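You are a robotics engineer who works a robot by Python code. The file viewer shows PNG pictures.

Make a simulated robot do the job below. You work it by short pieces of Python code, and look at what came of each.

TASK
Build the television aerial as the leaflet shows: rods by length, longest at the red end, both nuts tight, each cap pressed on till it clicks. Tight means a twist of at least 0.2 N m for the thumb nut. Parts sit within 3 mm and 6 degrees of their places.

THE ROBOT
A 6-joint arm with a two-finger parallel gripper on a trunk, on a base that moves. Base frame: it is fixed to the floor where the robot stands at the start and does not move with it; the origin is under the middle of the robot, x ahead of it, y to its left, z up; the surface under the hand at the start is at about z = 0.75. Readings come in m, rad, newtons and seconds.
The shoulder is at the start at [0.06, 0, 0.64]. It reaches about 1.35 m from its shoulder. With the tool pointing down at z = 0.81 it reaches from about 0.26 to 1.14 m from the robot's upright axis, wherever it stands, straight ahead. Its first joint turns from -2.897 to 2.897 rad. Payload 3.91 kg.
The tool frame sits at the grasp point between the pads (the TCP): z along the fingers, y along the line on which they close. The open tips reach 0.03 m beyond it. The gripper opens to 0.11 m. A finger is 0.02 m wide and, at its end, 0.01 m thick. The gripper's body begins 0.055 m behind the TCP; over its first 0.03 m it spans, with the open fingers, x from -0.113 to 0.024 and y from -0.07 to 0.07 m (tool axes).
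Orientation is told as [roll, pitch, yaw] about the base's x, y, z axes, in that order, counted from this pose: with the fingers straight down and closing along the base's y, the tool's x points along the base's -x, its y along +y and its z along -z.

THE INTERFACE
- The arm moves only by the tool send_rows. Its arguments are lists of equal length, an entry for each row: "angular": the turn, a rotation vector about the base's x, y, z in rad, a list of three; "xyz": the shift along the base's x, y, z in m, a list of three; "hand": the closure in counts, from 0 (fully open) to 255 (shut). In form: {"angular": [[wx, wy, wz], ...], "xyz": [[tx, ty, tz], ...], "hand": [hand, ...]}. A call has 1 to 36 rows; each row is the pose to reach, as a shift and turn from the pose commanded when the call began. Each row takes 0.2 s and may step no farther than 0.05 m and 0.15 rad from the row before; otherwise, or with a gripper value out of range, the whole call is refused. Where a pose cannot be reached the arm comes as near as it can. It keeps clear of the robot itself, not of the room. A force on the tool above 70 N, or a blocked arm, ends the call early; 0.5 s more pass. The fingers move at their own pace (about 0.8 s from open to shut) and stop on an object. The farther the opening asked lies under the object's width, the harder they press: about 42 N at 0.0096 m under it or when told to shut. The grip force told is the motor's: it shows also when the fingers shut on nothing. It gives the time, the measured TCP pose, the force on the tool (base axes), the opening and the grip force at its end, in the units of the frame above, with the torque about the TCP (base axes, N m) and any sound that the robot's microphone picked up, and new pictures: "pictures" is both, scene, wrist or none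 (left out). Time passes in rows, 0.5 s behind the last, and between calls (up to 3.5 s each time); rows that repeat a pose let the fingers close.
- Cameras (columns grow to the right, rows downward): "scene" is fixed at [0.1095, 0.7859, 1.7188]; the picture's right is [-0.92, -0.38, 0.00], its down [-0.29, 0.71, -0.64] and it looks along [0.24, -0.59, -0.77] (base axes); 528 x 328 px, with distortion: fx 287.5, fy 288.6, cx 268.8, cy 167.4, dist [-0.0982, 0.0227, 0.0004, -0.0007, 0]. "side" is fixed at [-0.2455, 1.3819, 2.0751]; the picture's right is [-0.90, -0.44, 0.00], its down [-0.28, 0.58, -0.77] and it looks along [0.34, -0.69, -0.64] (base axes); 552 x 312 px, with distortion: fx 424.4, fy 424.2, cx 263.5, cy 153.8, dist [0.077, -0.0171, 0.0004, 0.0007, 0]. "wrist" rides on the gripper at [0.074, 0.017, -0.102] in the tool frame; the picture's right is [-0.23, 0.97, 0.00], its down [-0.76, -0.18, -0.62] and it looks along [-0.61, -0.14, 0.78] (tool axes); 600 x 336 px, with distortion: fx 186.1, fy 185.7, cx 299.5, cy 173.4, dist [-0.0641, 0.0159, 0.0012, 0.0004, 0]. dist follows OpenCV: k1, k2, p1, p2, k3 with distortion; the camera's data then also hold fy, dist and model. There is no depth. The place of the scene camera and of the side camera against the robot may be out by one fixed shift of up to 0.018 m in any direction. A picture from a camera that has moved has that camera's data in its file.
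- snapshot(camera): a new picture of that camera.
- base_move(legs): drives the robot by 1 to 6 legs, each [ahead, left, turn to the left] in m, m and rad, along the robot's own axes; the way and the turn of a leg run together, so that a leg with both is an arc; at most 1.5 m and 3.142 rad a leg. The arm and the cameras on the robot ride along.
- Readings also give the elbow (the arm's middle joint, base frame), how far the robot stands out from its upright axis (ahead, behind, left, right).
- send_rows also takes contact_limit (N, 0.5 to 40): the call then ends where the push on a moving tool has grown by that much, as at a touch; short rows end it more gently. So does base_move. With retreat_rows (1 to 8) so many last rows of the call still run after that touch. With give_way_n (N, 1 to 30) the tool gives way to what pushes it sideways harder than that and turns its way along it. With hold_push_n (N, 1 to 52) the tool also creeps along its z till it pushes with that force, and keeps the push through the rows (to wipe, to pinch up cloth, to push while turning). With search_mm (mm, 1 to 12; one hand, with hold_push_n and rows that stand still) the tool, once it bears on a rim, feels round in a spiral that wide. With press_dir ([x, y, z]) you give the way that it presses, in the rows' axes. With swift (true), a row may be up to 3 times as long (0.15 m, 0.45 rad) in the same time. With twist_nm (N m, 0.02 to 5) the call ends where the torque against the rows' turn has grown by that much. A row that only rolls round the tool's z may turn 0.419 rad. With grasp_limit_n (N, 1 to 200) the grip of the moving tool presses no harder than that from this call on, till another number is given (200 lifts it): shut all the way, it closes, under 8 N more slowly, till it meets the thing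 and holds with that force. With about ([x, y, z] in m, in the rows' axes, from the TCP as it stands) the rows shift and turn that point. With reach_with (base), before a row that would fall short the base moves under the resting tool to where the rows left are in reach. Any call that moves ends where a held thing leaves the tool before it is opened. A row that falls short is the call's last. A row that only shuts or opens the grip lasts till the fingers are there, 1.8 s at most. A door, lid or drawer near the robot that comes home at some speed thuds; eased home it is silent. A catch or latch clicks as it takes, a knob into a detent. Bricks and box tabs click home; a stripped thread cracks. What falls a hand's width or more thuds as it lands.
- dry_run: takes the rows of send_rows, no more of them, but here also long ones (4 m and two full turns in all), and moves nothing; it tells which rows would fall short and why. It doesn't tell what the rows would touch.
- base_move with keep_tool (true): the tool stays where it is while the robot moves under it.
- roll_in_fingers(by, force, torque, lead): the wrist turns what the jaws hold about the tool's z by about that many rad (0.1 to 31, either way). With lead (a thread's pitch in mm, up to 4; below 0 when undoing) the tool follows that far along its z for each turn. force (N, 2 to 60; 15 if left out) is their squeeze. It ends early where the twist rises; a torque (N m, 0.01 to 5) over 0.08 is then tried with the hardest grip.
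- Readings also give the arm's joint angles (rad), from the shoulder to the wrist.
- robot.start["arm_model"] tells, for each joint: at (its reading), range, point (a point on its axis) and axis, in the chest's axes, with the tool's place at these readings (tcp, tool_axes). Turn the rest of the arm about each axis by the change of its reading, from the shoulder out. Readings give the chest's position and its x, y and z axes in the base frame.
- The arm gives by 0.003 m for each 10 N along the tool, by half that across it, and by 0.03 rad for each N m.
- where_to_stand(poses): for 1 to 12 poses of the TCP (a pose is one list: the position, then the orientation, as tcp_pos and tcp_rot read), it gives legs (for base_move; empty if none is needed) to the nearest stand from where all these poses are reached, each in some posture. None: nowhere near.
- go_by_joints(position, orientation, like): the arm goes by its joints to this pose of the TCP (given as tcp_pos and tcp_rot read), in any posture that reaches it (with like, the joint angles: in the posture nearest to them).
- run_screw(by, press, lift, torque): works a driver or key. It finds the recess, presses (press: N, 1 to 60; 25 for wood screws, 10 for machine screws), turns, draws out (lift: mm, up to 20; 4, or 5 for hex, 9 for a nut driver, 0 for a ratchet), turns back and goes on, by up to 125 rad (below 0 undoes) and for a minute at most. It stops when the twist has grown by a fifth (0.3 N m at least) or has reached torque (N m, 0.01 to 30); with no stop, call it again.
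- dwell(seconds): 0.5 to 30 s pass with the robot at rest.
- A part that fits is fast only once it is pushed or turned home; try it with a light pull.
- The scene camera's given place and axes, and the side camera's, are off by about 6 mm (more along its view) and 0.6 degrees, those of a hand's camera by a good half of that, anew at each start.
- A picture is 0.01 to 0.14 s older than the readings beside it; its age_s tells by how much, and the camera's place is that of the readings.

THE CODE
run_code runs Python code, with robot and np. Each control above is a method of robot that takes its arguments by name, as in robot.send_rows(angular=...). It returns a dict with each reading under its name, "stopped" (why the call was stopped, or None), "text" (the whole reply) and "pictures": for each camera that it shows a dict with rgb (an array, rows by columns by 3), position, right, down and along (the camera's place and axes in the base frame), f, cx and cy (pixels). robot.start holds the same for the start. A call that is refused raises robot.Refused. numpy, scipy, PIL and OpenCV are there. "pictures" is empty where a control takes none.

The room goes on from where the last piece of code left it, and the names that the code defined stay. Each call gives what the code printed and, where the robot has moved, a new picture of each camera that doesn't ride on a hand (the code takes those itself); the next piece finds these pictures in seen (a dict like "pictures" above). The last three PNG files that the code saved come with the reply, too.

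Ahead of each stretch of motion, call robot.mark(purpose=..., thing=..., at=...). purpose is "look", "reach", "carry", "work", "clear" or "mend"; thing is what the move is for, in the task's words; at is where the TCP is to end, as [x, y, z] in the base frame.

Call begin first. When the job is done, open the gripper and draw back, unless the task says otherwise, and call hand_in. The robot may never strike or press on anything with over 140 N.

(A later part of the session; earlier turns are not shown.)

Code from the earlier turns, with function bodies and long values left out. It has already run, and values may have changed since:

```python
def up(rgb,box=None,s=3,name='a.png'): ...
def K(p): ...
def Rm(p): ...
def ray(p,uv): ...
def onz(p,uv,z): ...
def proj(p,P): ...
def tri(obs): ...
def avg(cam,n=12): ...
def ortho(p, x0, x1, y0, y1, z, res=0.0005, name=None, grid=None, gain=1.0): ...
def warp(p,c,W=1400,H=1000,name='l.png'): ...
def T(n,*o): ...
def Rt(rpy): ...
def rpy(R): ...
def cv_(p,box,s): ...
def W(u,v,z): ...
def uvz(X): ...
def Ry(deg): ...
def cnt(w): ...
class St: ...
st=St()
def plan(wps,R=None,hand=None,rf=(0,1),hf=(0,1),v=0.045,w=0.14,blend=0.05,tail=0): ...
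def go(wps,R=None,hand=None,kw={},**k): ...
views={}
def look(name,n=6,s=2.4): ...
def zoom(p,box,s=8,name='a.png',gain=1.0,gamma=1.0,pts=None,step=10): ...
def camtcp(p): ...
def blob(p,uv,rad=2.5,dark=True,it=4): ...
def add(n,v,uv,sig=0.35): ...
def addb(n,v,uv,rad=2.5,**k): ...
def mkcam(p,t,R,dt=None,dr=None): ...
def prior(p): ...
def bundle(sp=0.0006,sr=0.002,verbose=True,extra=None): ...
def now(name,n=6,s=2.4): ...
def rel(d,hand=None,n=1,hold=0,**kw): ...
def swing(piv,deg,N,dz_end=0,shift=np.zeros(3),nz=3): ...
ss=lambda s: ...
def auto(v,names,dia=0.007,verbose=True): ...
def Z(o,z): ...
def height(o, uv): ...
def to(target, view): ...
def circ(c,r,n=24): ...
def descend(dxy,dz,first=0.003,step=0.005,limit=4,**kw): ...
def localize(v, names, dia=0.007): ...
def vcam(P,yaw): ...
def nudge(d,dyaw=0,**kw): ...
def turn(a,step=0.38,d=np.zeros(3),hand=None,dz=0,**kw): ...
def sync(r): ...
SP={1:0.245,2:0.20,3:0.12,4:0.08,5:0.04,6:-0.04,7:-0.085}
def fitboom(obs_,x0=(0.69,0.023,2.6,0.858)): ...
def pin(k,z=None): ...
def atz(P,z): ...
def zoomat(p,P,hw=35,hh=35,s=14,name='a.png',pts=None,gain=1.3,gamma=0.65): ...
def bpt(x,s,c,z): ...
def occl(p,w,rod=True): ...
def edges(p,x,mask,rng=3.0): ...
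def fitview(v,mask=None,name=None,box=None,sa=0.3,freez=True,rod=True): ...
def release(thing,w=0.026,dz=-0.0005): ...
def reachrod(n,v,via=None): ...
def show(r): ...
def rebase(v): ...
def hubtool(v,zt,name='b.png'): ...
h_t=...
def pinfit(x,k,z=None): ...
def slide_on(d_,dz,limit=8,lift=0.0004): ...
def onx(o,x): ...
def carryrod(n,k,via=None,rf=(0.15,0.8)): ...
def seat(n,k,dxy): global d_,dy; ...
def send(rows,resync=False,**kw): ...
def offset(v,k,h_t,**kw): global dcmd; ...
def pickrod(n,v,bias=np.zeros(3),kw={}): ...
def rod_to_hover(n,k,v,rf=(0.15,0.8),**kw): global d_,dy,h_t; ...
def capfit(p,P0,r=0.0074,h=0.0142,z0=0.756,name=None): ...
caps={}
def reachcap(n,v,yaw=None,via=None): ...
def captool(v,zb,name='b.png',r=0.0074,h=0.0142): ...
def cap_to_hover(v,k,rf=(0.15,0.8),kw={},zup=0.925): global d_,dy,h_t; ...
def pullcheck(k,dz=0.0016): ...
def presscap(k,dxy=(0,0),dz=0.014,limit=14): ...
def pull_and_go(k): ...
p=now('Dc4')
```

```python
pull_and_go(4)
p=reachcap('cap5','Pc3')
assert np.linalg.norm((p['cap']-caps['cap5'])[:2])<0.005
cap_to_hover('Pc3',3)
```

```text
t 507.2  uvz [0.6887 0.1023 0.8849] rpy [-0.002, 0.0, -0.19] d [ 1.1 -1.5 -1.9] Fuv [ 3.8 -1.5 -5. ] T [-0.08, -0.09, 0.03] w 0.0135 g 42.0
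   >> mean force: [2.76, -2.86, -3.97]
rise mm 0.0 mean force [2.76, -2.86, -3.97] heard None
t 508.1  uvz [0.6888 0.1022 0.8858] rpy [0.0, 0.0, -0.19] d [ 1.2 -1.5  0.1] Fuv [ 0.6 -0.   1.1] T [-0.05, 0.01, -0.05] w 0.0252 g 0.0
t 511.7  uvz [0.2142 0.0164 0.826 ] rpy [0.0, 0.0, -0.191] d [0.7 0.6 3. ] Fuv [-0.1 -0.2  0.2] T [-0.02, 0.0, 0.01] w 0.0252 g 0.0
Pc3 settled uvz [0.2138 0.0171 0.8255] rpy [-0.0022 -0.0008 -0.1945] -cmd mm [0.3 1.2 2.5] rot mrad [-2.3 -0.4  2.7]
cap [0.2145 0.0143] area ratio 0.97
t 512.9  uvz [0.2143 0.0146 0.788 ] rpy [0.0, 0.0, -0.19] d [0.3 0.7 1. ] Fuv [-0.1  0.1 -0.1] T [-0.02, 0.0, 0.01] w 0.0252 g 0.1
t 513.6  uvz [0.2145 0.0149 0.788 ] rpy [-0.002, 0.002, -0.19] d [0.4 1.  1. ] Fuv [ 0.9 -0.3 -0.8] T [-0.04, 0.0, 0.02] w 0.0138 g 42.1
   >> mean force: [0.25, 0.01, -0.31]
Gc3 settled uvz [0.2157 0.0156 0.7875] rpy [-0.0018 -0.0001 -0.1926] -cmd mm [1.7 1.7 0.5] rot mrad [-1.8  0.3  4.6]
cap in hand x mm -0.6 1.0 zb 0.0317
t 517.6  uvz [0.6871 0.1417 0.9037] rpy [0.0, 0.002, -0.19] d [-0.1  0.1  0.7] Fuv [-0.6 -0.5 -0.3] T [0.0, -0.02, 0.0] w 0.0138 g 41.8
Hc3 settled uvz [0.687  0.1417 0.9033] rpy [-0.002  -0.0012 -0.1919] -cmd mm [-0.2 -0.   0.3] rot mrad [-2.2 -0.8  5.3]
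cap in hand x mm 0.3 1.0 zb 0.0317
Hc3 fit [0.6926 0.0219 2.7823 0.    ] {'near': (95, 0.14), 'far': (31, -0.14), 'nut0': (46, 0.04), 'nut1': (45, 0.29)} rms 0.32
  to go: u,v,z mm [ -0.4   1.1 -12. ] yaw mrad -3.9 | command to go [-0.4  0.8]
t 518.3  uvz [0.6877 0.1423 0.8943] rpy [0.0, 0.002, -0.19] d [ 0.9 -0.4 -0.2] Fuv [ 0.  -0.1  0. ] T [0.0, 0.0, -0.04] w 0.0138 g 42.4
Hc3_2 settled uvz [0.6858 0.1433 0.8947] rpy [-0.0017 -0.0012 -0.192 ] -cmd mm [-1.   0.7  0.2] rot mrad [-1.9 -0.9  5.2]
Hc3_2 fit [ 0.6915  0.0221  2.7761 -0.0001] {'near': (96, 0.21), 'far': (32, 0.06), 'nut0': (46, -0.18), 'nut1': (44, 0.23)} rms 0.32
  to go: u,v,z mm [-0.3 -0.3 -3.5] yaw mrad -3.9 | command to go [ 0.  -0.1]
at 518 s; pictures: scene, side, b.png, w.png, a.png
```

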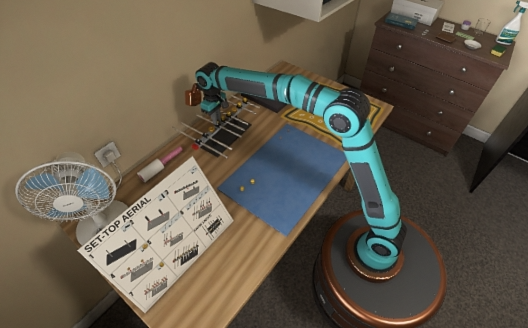

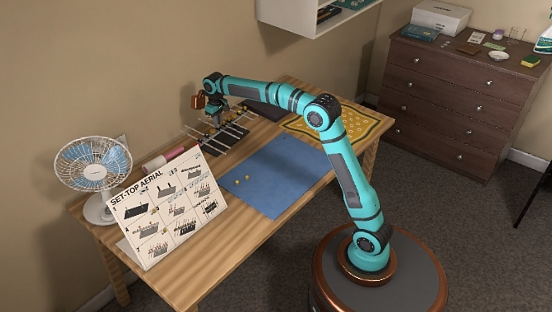

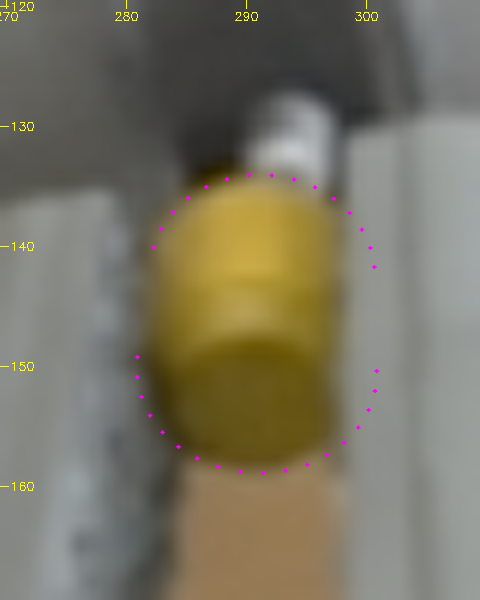

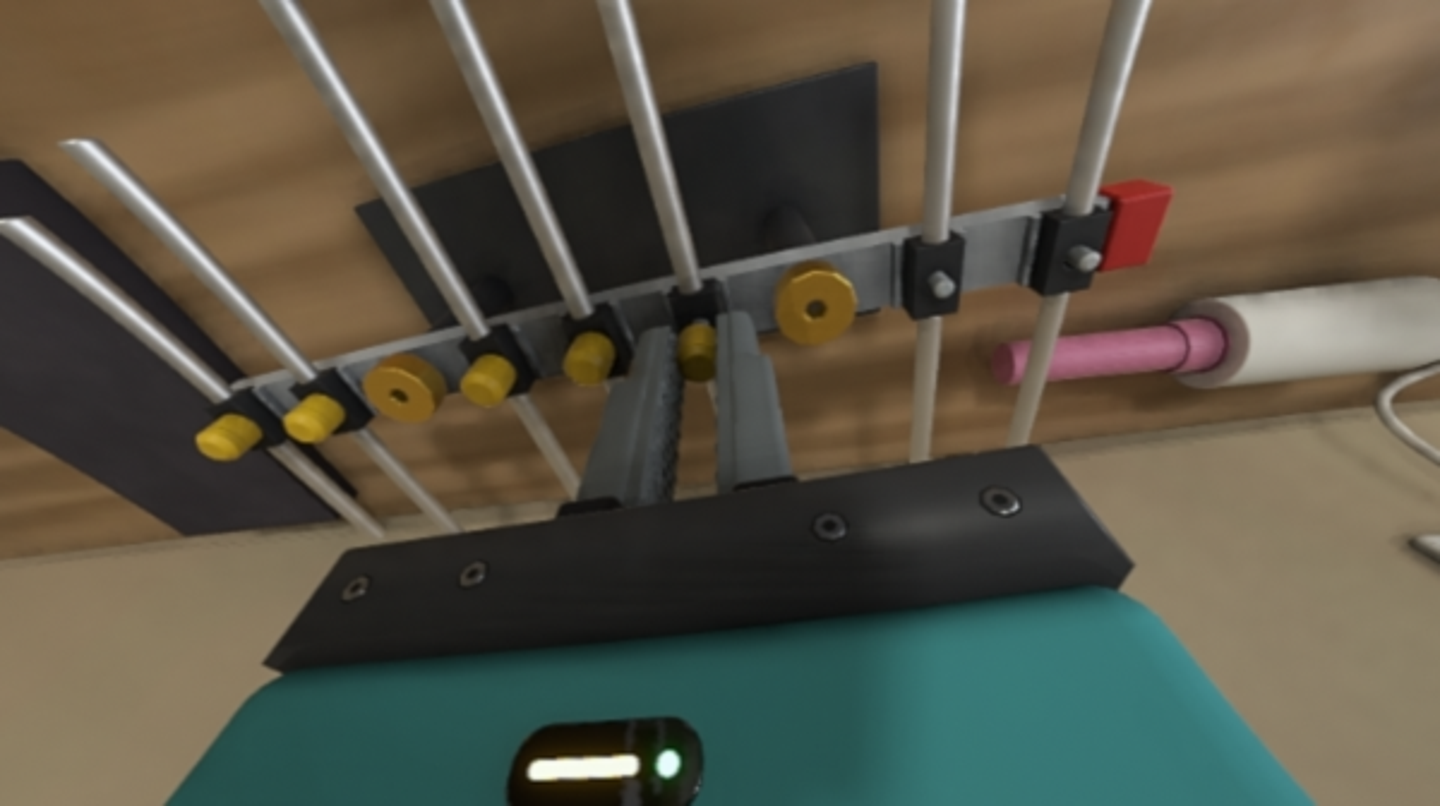

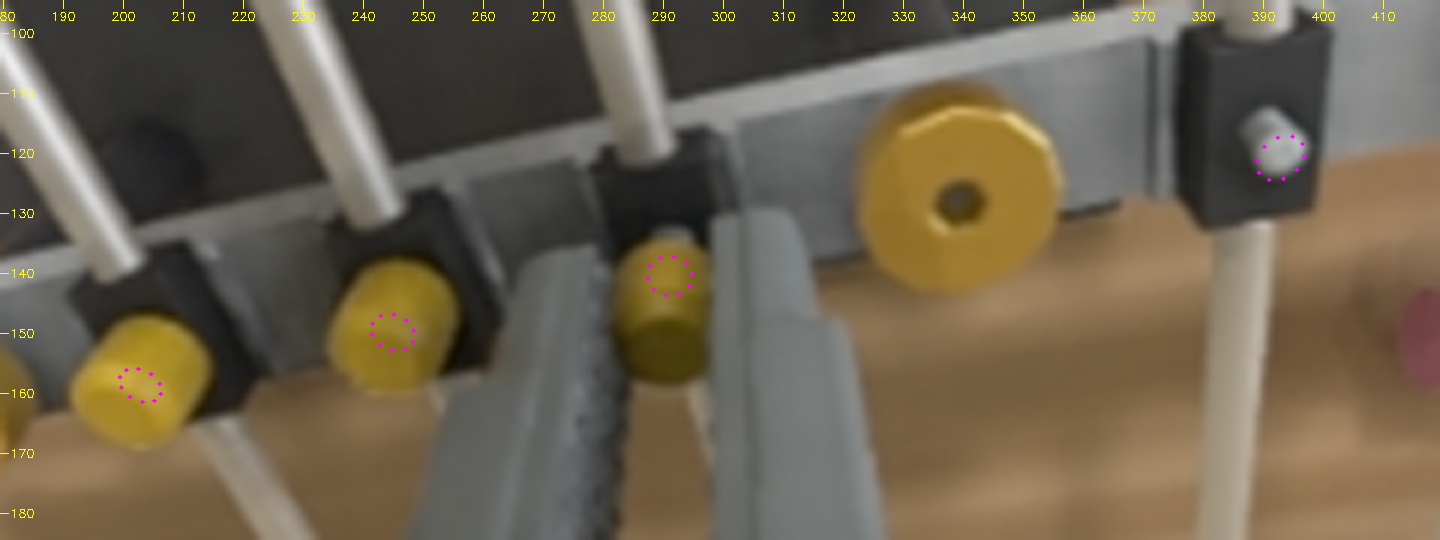

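```python
descend(W(-0.0003,-0.0003,0),0.018,first=0.003,step=0.002,limit=9)
p=now('Dc3'); d_,dy=offset('Dc3',3,h_t,rod=False)
zoom(p,(220,95,380,185),8,'a.png',1.2,0.8)
```

```text
t 520.7 STOP uvz [0.6868 0.1427 0.8838] rpy [0.001, 0.005, -0.191] d [0.3 0.3 7.3] Fuv [-2.9  2.8 -0.9] T [0.08, 0.03, -0.06] w 0.0138 g 41.8
   >> heard: snap
   >> stopped in row 10: the force on the tool changed by as much as was asked; the commanded pose now lies on the row's line, as far along as the
Dc3 settled uvz [0.6863 0.1437 0.8842] rpy [-0.001   0.0026 -0.1921] -cmd mm [-0.2  1.4  0.4] rot mrad [-0.5  2.8  5.1]
Dc3 fit [0.6923 0.0225 2.8371 0.0002] {'near': (97, 0.28), 'far': (31, 0.38), 'nut0': (46, 0.02), 'nut1': (45, 0.29)} rms 0.36
  to go: u,v,z mm [-0.  -0.3  7.2] yaw mrad -2.7 | command to go [0.4 0.1]
at 521 s; pictures: scene, side, w.png, a.png
```

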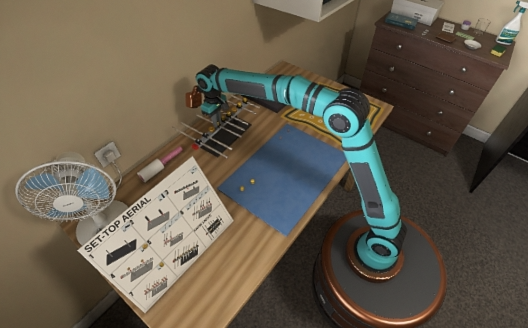

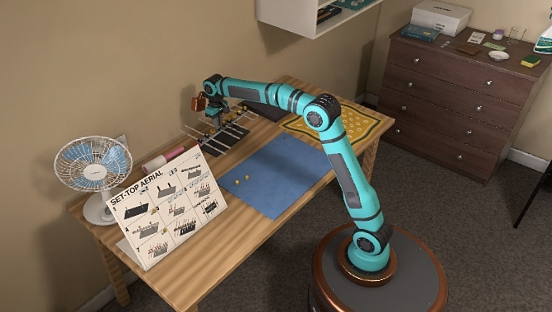

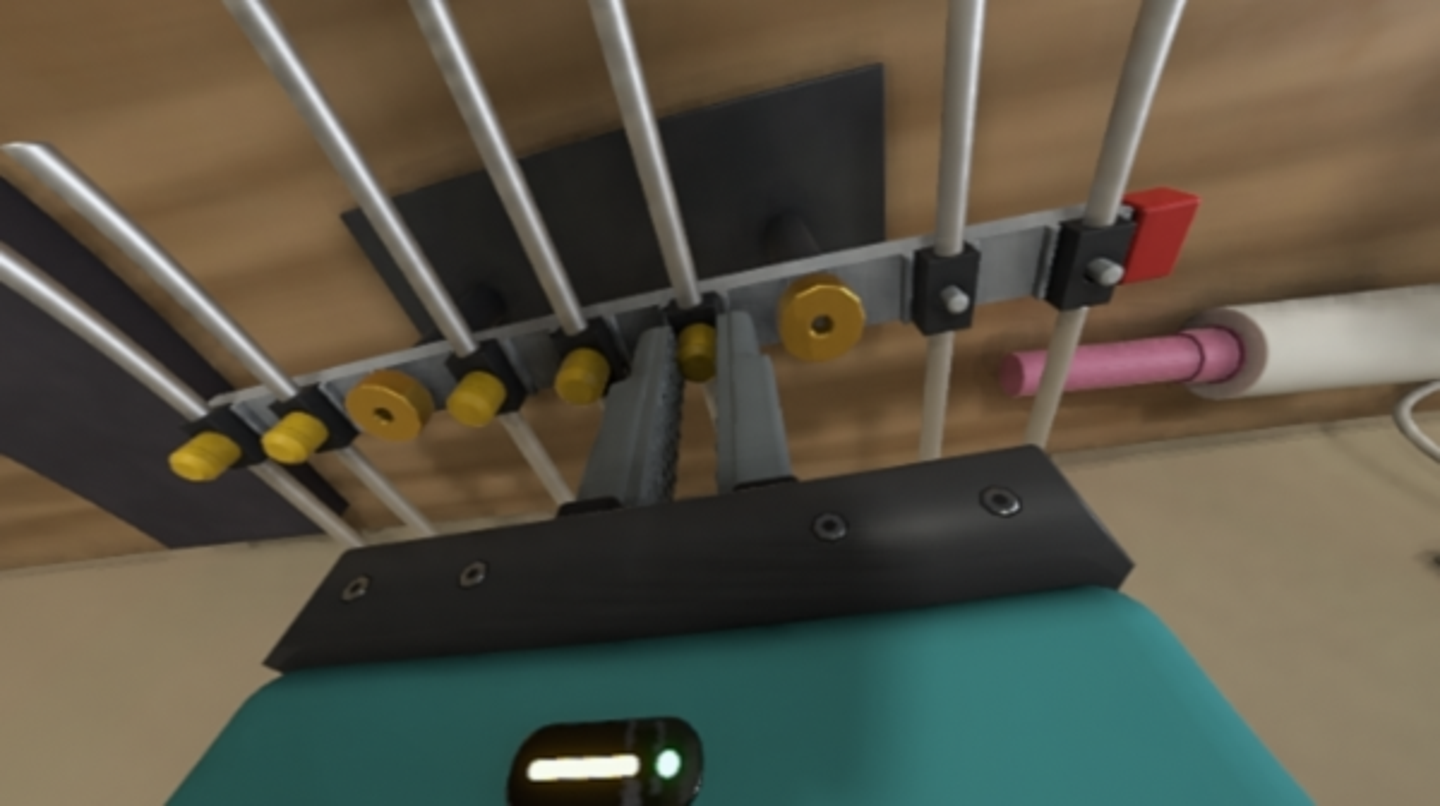

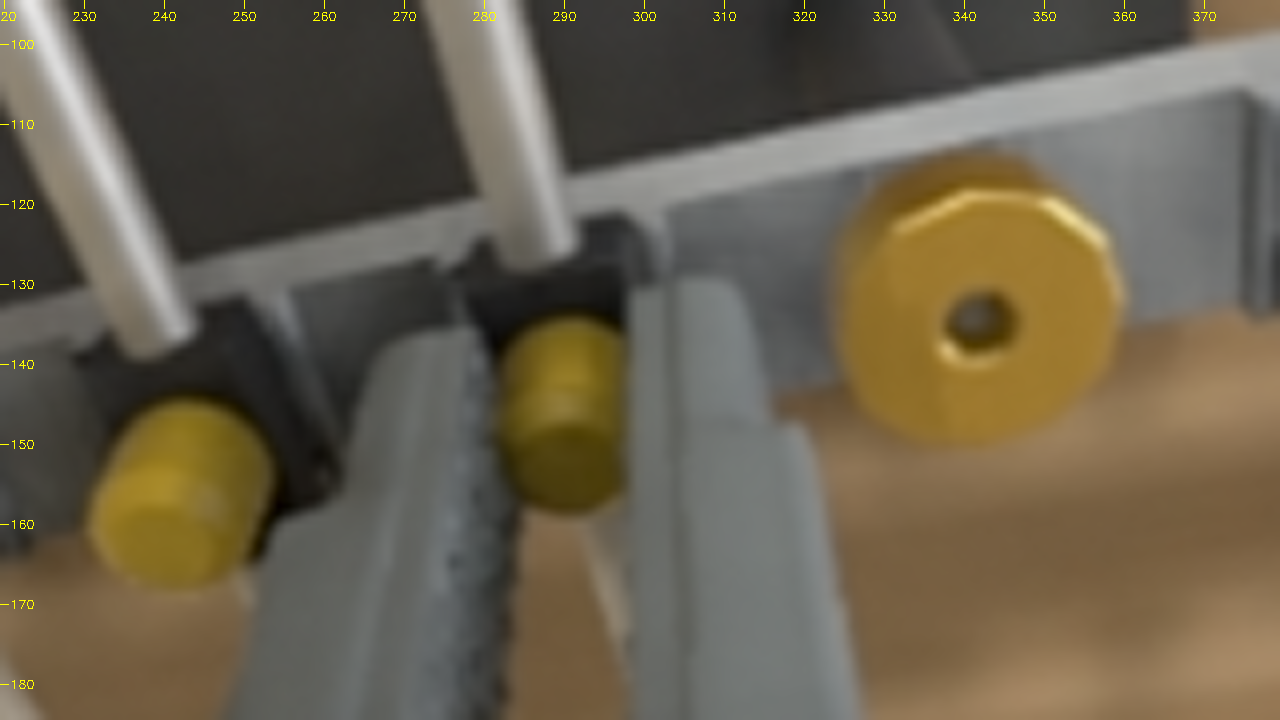

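```python
pull_and_go(3)
H=caps['cap6']
p=reachcap('cap6','Pc2',yaw=25,via=[atz(H,0.925)])
```

```text
t 521.6  uvz [0.6868 0.1427 0.8838] rpy [0.003, 0.005, -0.191] d [ 0.3  0.3 -1. ] Fuv [-2.2  5.4 -2.7] T [0.13, -0.02, 0.0] w 0.0138 g 41.8
   >> mean force: [-1.81, 5.08, -2.45]
rise mm 0.0 mean force [-1.81, 5.08, -2.45] heard None
t 522.6  uvz [0.687  0.1418 0.8852] rpy [-0.002, -0.001, -0.19] d [ 0.5 -0.5  1.3] Fuv [ 0.6 -0.6 -1.1] T [0.01, 0.0, -0.02] w 0.0259 g 0.1
t 525.5  uvz [0.4057 0.2506 0.8247] rpy [0.003, -0.002, 0.436] d [-1.2  2.4  1.7] Fuv [-0.2 -0.6 -0.2] T [-0.02, 0.03, 0.03] w 0.0259 g 0.1
Pc2 settled uvz [0.4043 0.2508 0.8248] rpy [ 0.0021 -0.0019  0.4325] -cmd mm [-2.6  2.5  1.8] rot mrad [ 2.7 -0.8 -3.8]
cap [0.4061 0.2471] area ratio 0.97
at 525 s; pictures: scene, side, w.png, b.png
```

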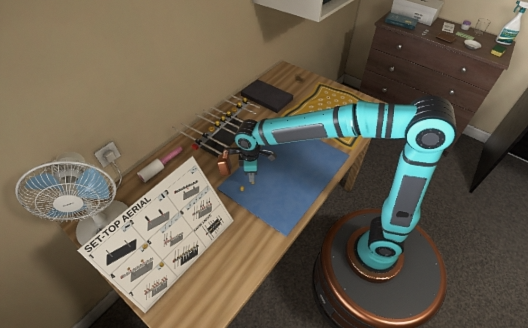

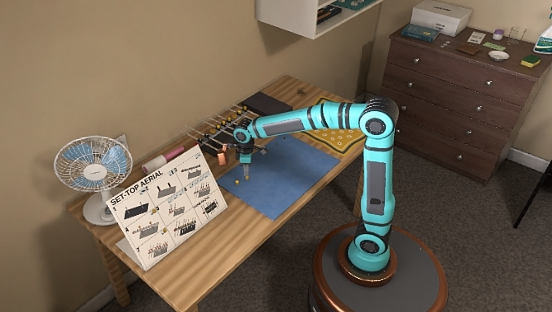

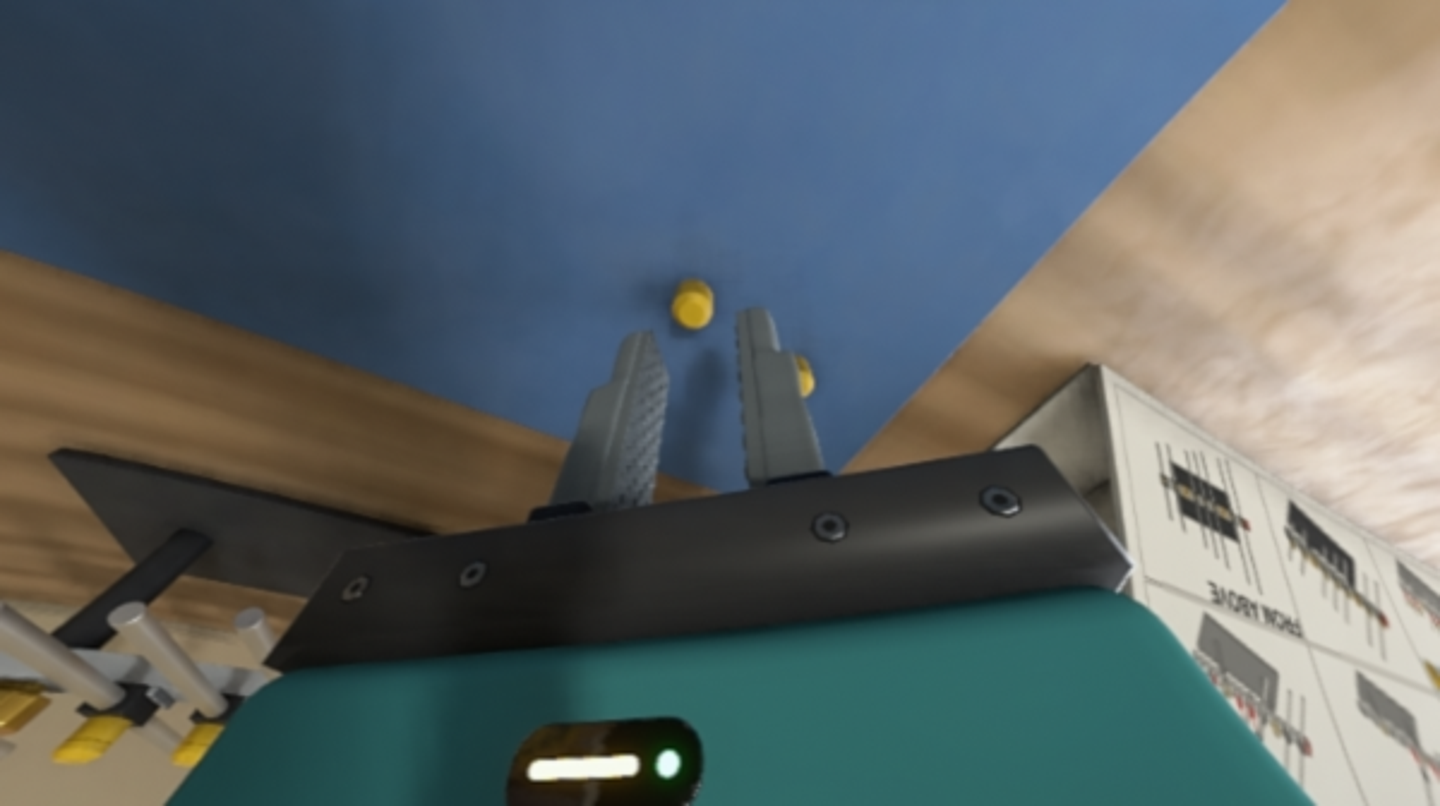

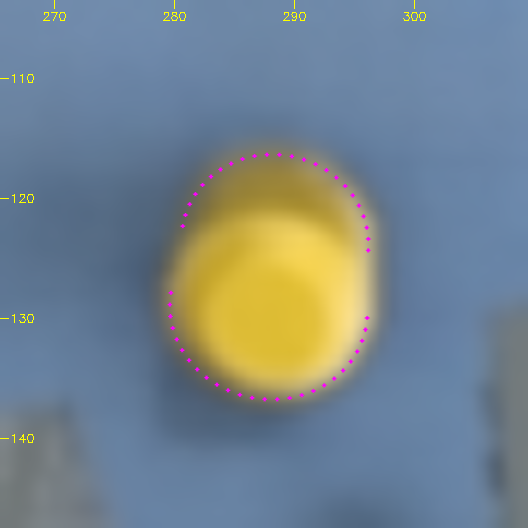

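```python
cap_to_hover('Pc2',2,rf=(0.27,0.88),kw=dict(contact_limit=5),zup=0.935)
```

```text
t 527.4  uvz [0.4088 0.2466 0.7885] rpy [0.003, -0.002, 0.436] d [0.6 1.  0.8] Fuv [ 0.2 -0.1 -0.6] T [0.03, 0.02, -0.01] w 0.0259 g 0.0
t 528.2  uvz [0.4087 0.2463 0.7882] rpy [0.003, -0.001, 0.436] d [0.5 0.6 0.5] Fuv [ 0.6  0.2 -0.1] T [-0.01, -0.01, -0.02] w 0.0136 g 42.3
   >> mean force: [0.02, 0.26, 0.04]
Gc2 settled uvz [0.4086 0.2464 0.7884] rpy [ 0.002  -0.0017  0.435 ] -cmd mm [0.4 0.8 0.7] rot mrad [ 2.5 -0.7 -1.3]
cap in hand x mm 1.8 1.5 zb 0.0323
t 531.2  uvz [0.686  0.2204 0.9053] rpy [-0.002, -0.001, -0.192] d [ 1.1 -1.3  2.3] Fuv [-0.4 -0.1  0. ] T [0.01, -0.01, 0.03] w 0.0136 g 42.2
Hc2 settled uvz [0.6856 0.2218 0.9045] rpy [-0.0016 -0.0011 -0.1929] -cmd mm [0.7 0.1 1.5] rot mrad [-1.8 -0.7  4.3]
cap in hand x mm 1.8 1.5 zb 0.0323
Hc2 fit [0.6924 0.0222 2.8252 0.    ] {'near': (98, 0.1), 'far': (15, 0.47), 'nut0': (32, -0.56), 'nut1': (34, -0.52)} rms 0.23
  to go: u,v,z mm [ -1.7   1.3 -12.6] yaw mrad -2.1 | command to go [-0.4  0.8]
t 532.0  uvz [0.6835 0.222  0.8956] rpy [-0.002, -0.001, -0.192] d [-0.4 -0.7  1.7] Fuv [-0.2 -0.   0.2] T [-0.02, 0.02, -0.02] w 0.0136 g 42.8
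Hc2_2 settled uvz [0.6833 0.2208 0.8963] rpy [-0.0017 -0.0003 -0.1946] -cmd mm [-0.5 -2.   2.4] rot mrad [-1.7  0.1  2.6]
Hc2_2 fit [ 0.6923  0.0203  2.6795 -0.0008] {'near': (97, 0.11), 'far': (16, -0.5), 'nut0': (26, 0.04), 'nut1': (33, -0.27)} rms 0.21
  to go: u,v,z mm [ 0.9  0.4 -5.3] yaw mrad -2.9 | command to go [ 0.7 -0.3]
at 532 s; pictures: scene, side, b.png, w.png, a.png
```

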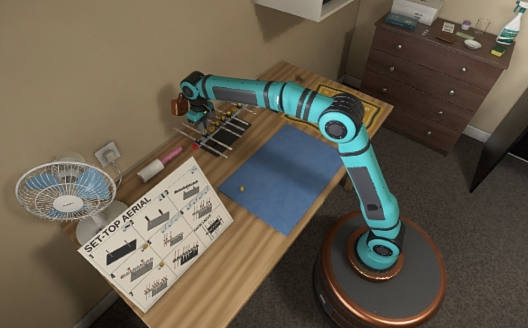

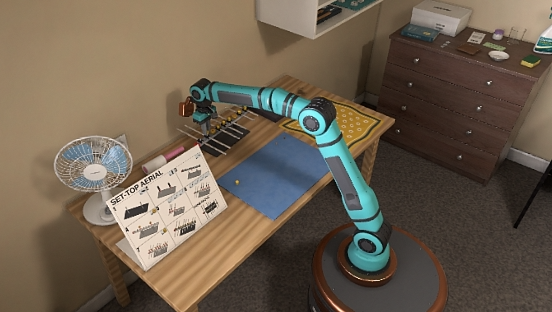

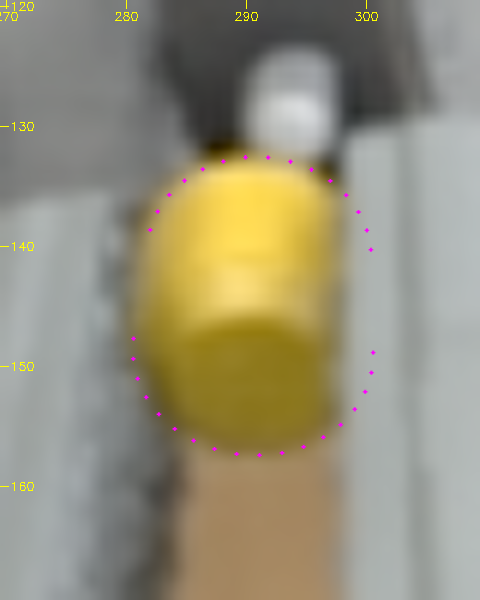

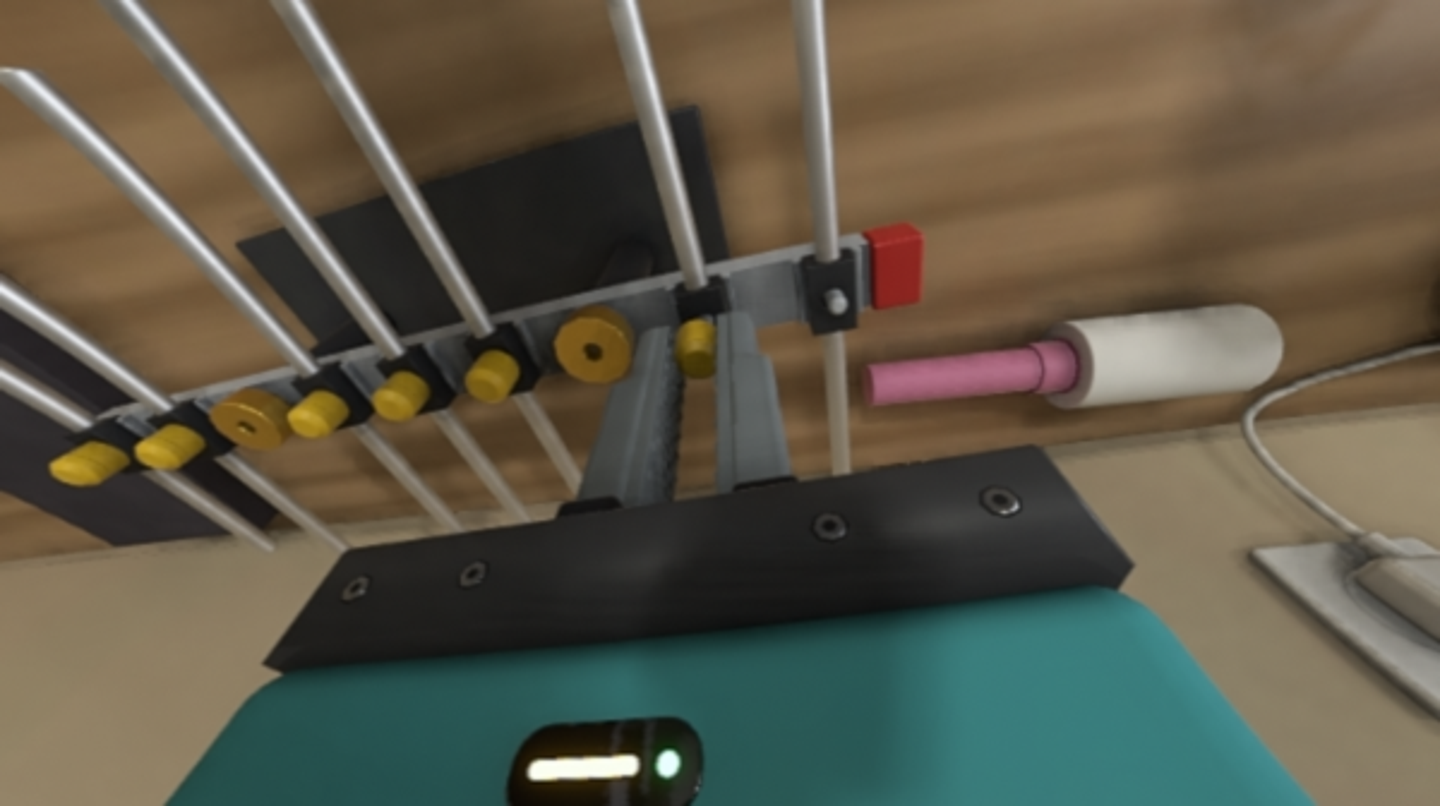

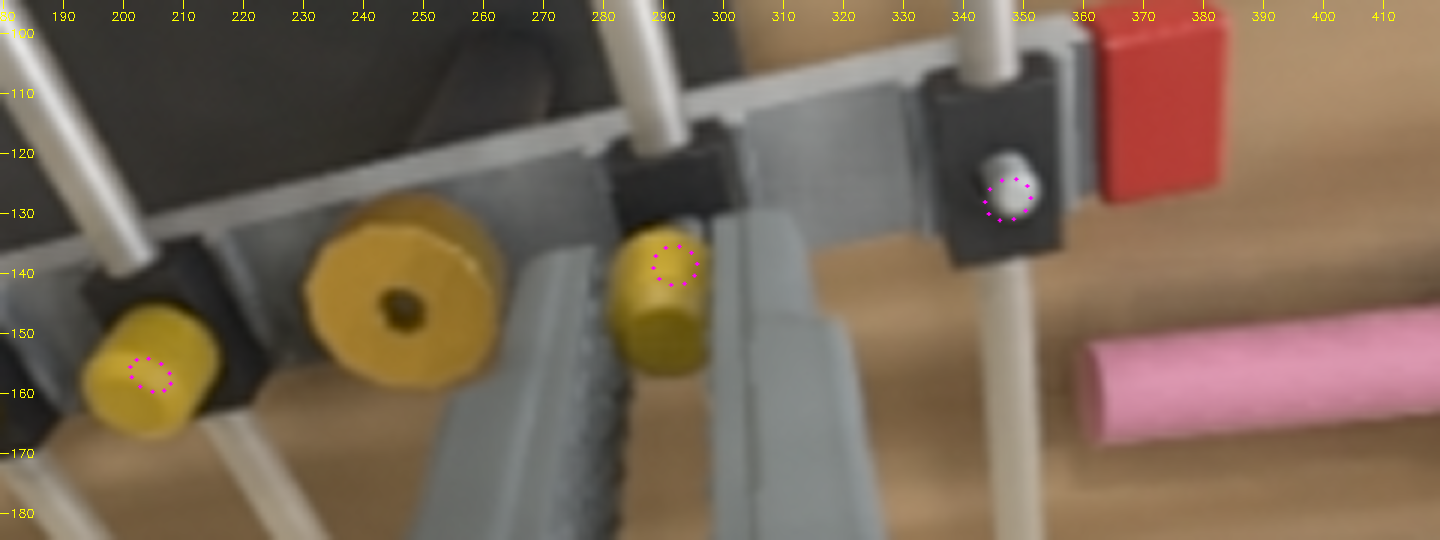

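```python
for v,nm in (('Hc2','a.png'),('Hc2_2','b.png')):
    p=views[v]; x=p['boom']
    pts=np.concatenate([proj(p['cam'],circ(pinfit(x,j),0.003,12)) for j in (1,2)]+[proj(p['cam'],circ(pinfit(x,j)-[0,0,0.008],0.003,12)) for j in (1,2)])
    zoom(p,(270,105,370,160),13,nm,1.2,0.8,pts=pts)
print(SP)
```

```text
{1: 0.245, 2: 0.2, 3: 0.12, 4: 0.08, 5: 0.04, 6: -0.04, 7: -0.085}
at 532 s; pictures: a.png, b.png
```

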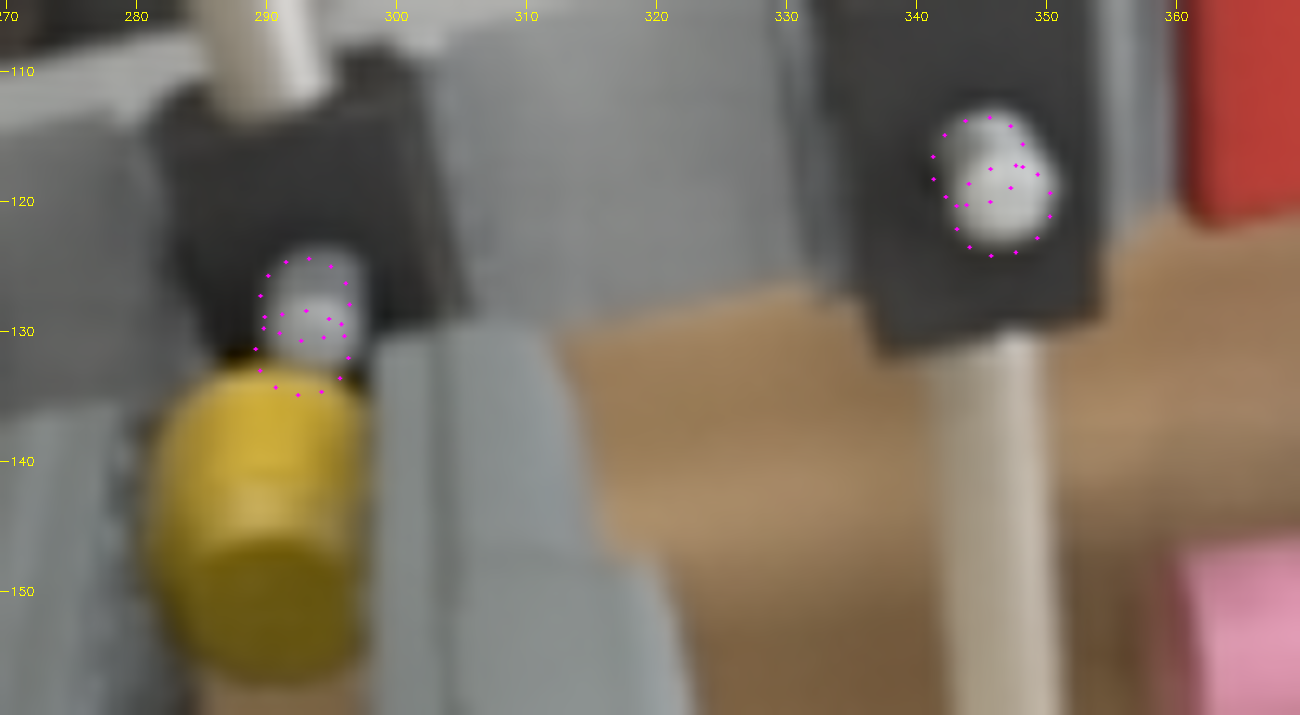

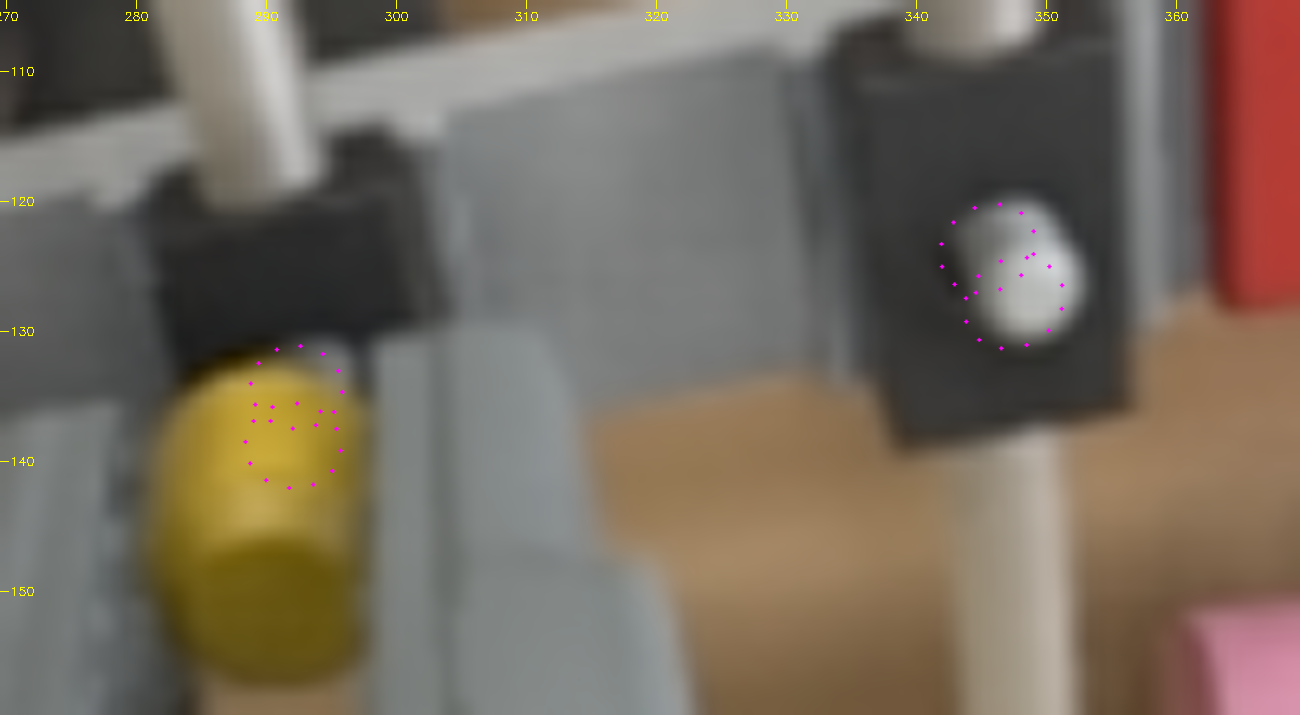

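```python
descend(W(0.0004,0.0009,0),0.020,first=0.003,step=0.002,limit=9)
p=now('Dc2'); d_,dy=offset('Dc2',2,h_t,rod=False)
zoom(p,(220,95,380,185),8,'a.png',1.2,0.8)
```

```text
t 534.6 STOP uvz [0.6833 0.2227 0.8838] rpy [0.0, 0.005, -0.191] d [-0.9 -0.9  9.9] Fuv [-4.6 -1.   0. ] T [0.05, 0.09, 0.02] w 0.0136 g 41.5
   >> heard: snap
   >> stopped in row 10: the force on the tool changed by as much as was asked; the commanded pose now lies on the row's line, as far along as the
Dc2 settled uvz [0.6845 0.2228 0.8836] rpy [-0.0009  0.0035 -0.1936] -cmd mm [ 0.3 -0.9 -0.2] rot mrad [-0.2  3.6  3.7]
Dc2 fit [ 0.693   0.0214  2.7146 -0.0012] {'near': (95, 0.23), 'far': (15, 0.73), 'nut0': (26, -0.02), 'nut1': (32, -0.07)} rms 0.24
  to go: u,v,z mm [ 0.4 -0.5  7. ] yaw mrad -3.4 | command to go [ 0.4 -1.2]
at 535 s; pictures: scene, side, w.png, a.png
```

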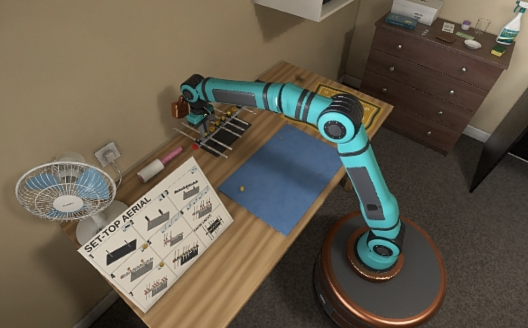

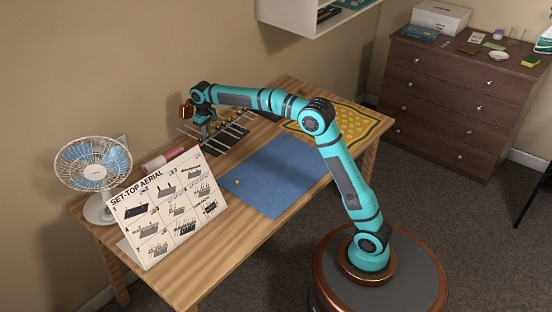

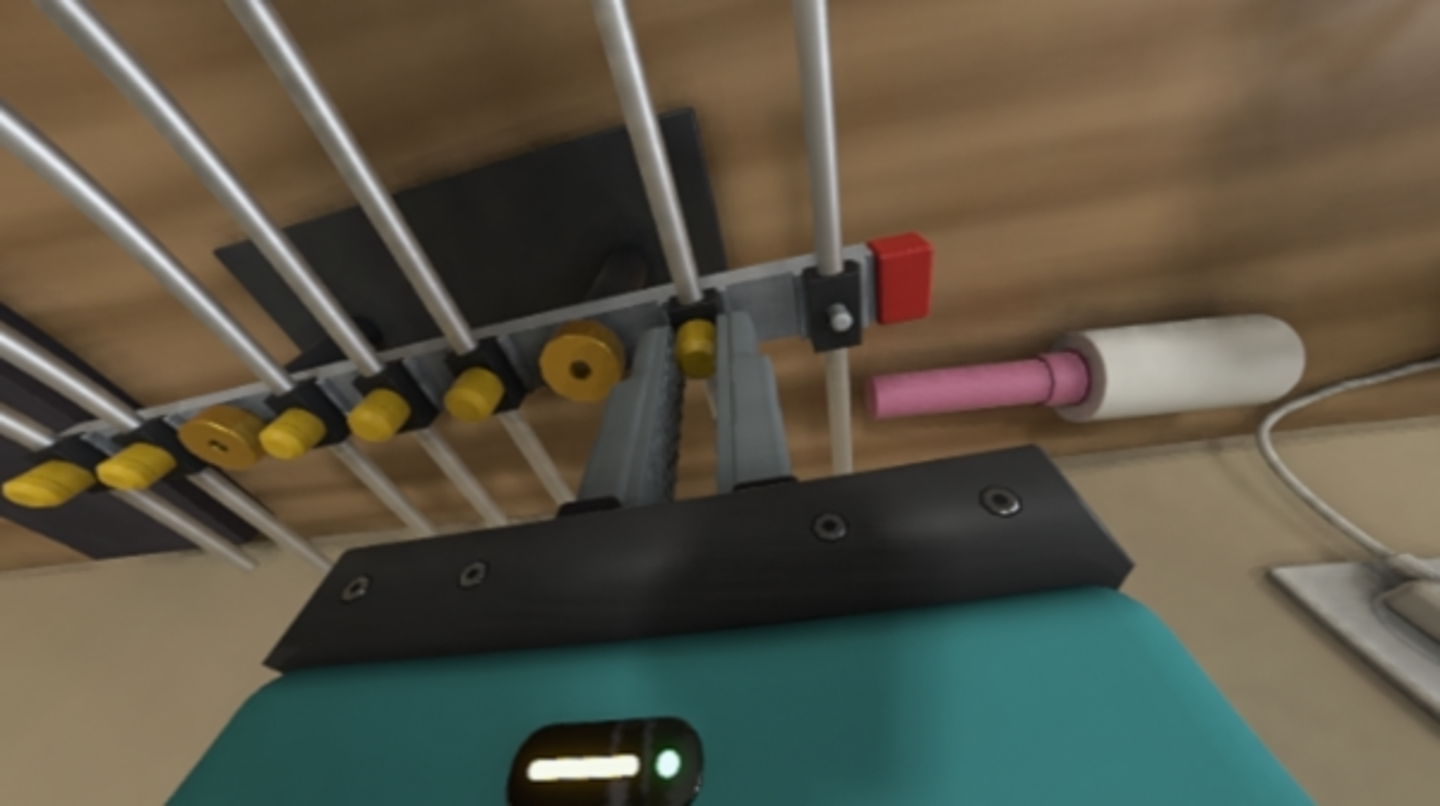

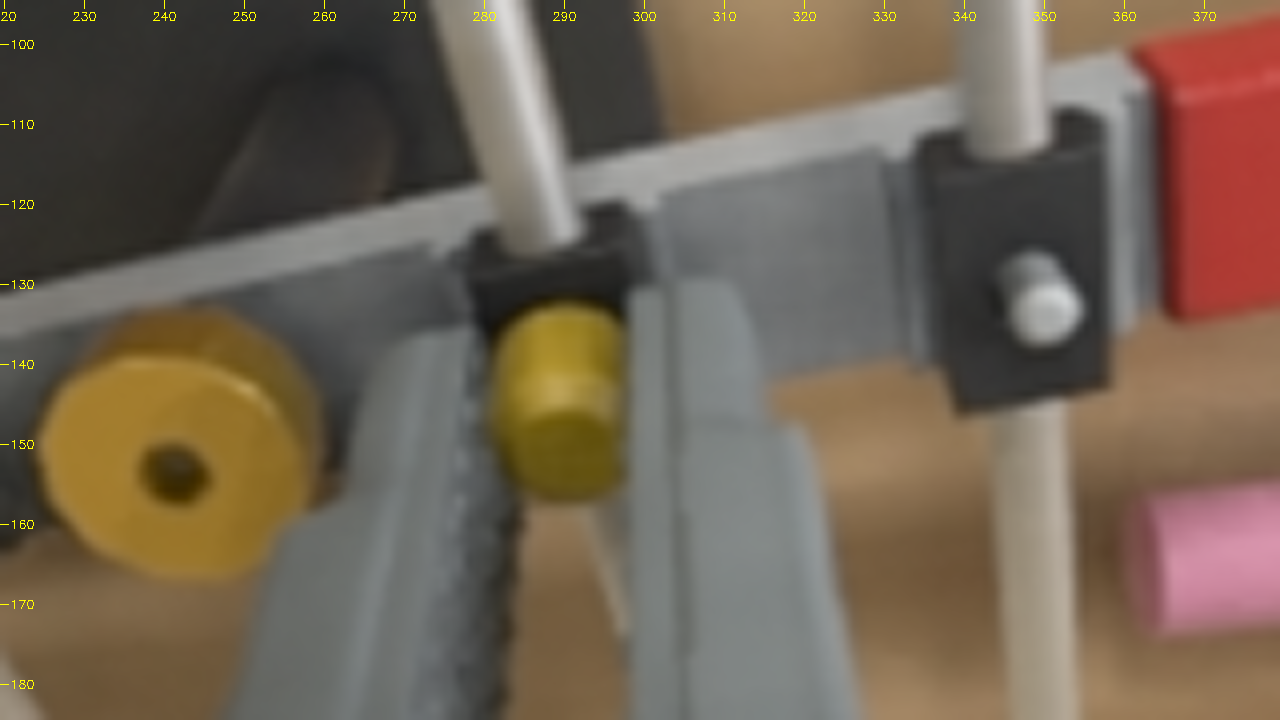

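```python
pull_and_go(2)
H=caps['cap7']
p=reachcap('cap7','Pc1',yaw=-4,via=[atz(H,0.925)])
```

```text
t 535.4  uvz [0.6833 0.2227 0.8838] rpy [0.0, 0.005, -0.191] d [-0.9 -0.9 -1.4] Fuv [-4.8 -0.4 -2.7] T [0.03, 0.07, -0.01] w 0.0136 g 42.4
   >> mean force: [-4.73, 0.71, -2.45]
rise mm 0.0 mean force [-4.73, 0.71, -2.45] heard None
t 536.2  uvz [0.6851 0.2242 0.8838] rpy [0.006, -0.003, -0.192] d [ 0.9  0.6 -0.1] Fuv [-0.   0.1 -0.6] T [0.03, -0.03, -0.01] w 0.0257 g 0.1
t 539.0  uvz [0.4191 0.3004 0.8251] rpy [0.001, 0.002, -0.065] d [ 1.9 -0.7  2.1] Fuv [0.1 0.2 0.3] T [-0.04, 0.01, 0.01] w 0.0257 g 0.1
Pc1 settled uvz [0.4166 0.3014 0.8262] rpy [ 0.002   0.002  -0.0666] -cmd mm [-0.6  0.3  3.2] rot mrad [2.2 1.8 3.2]
cap [0.4179 0.3005] area ratio 1.0
at 539 s; pictures: scene, side, w.png, b.png
```

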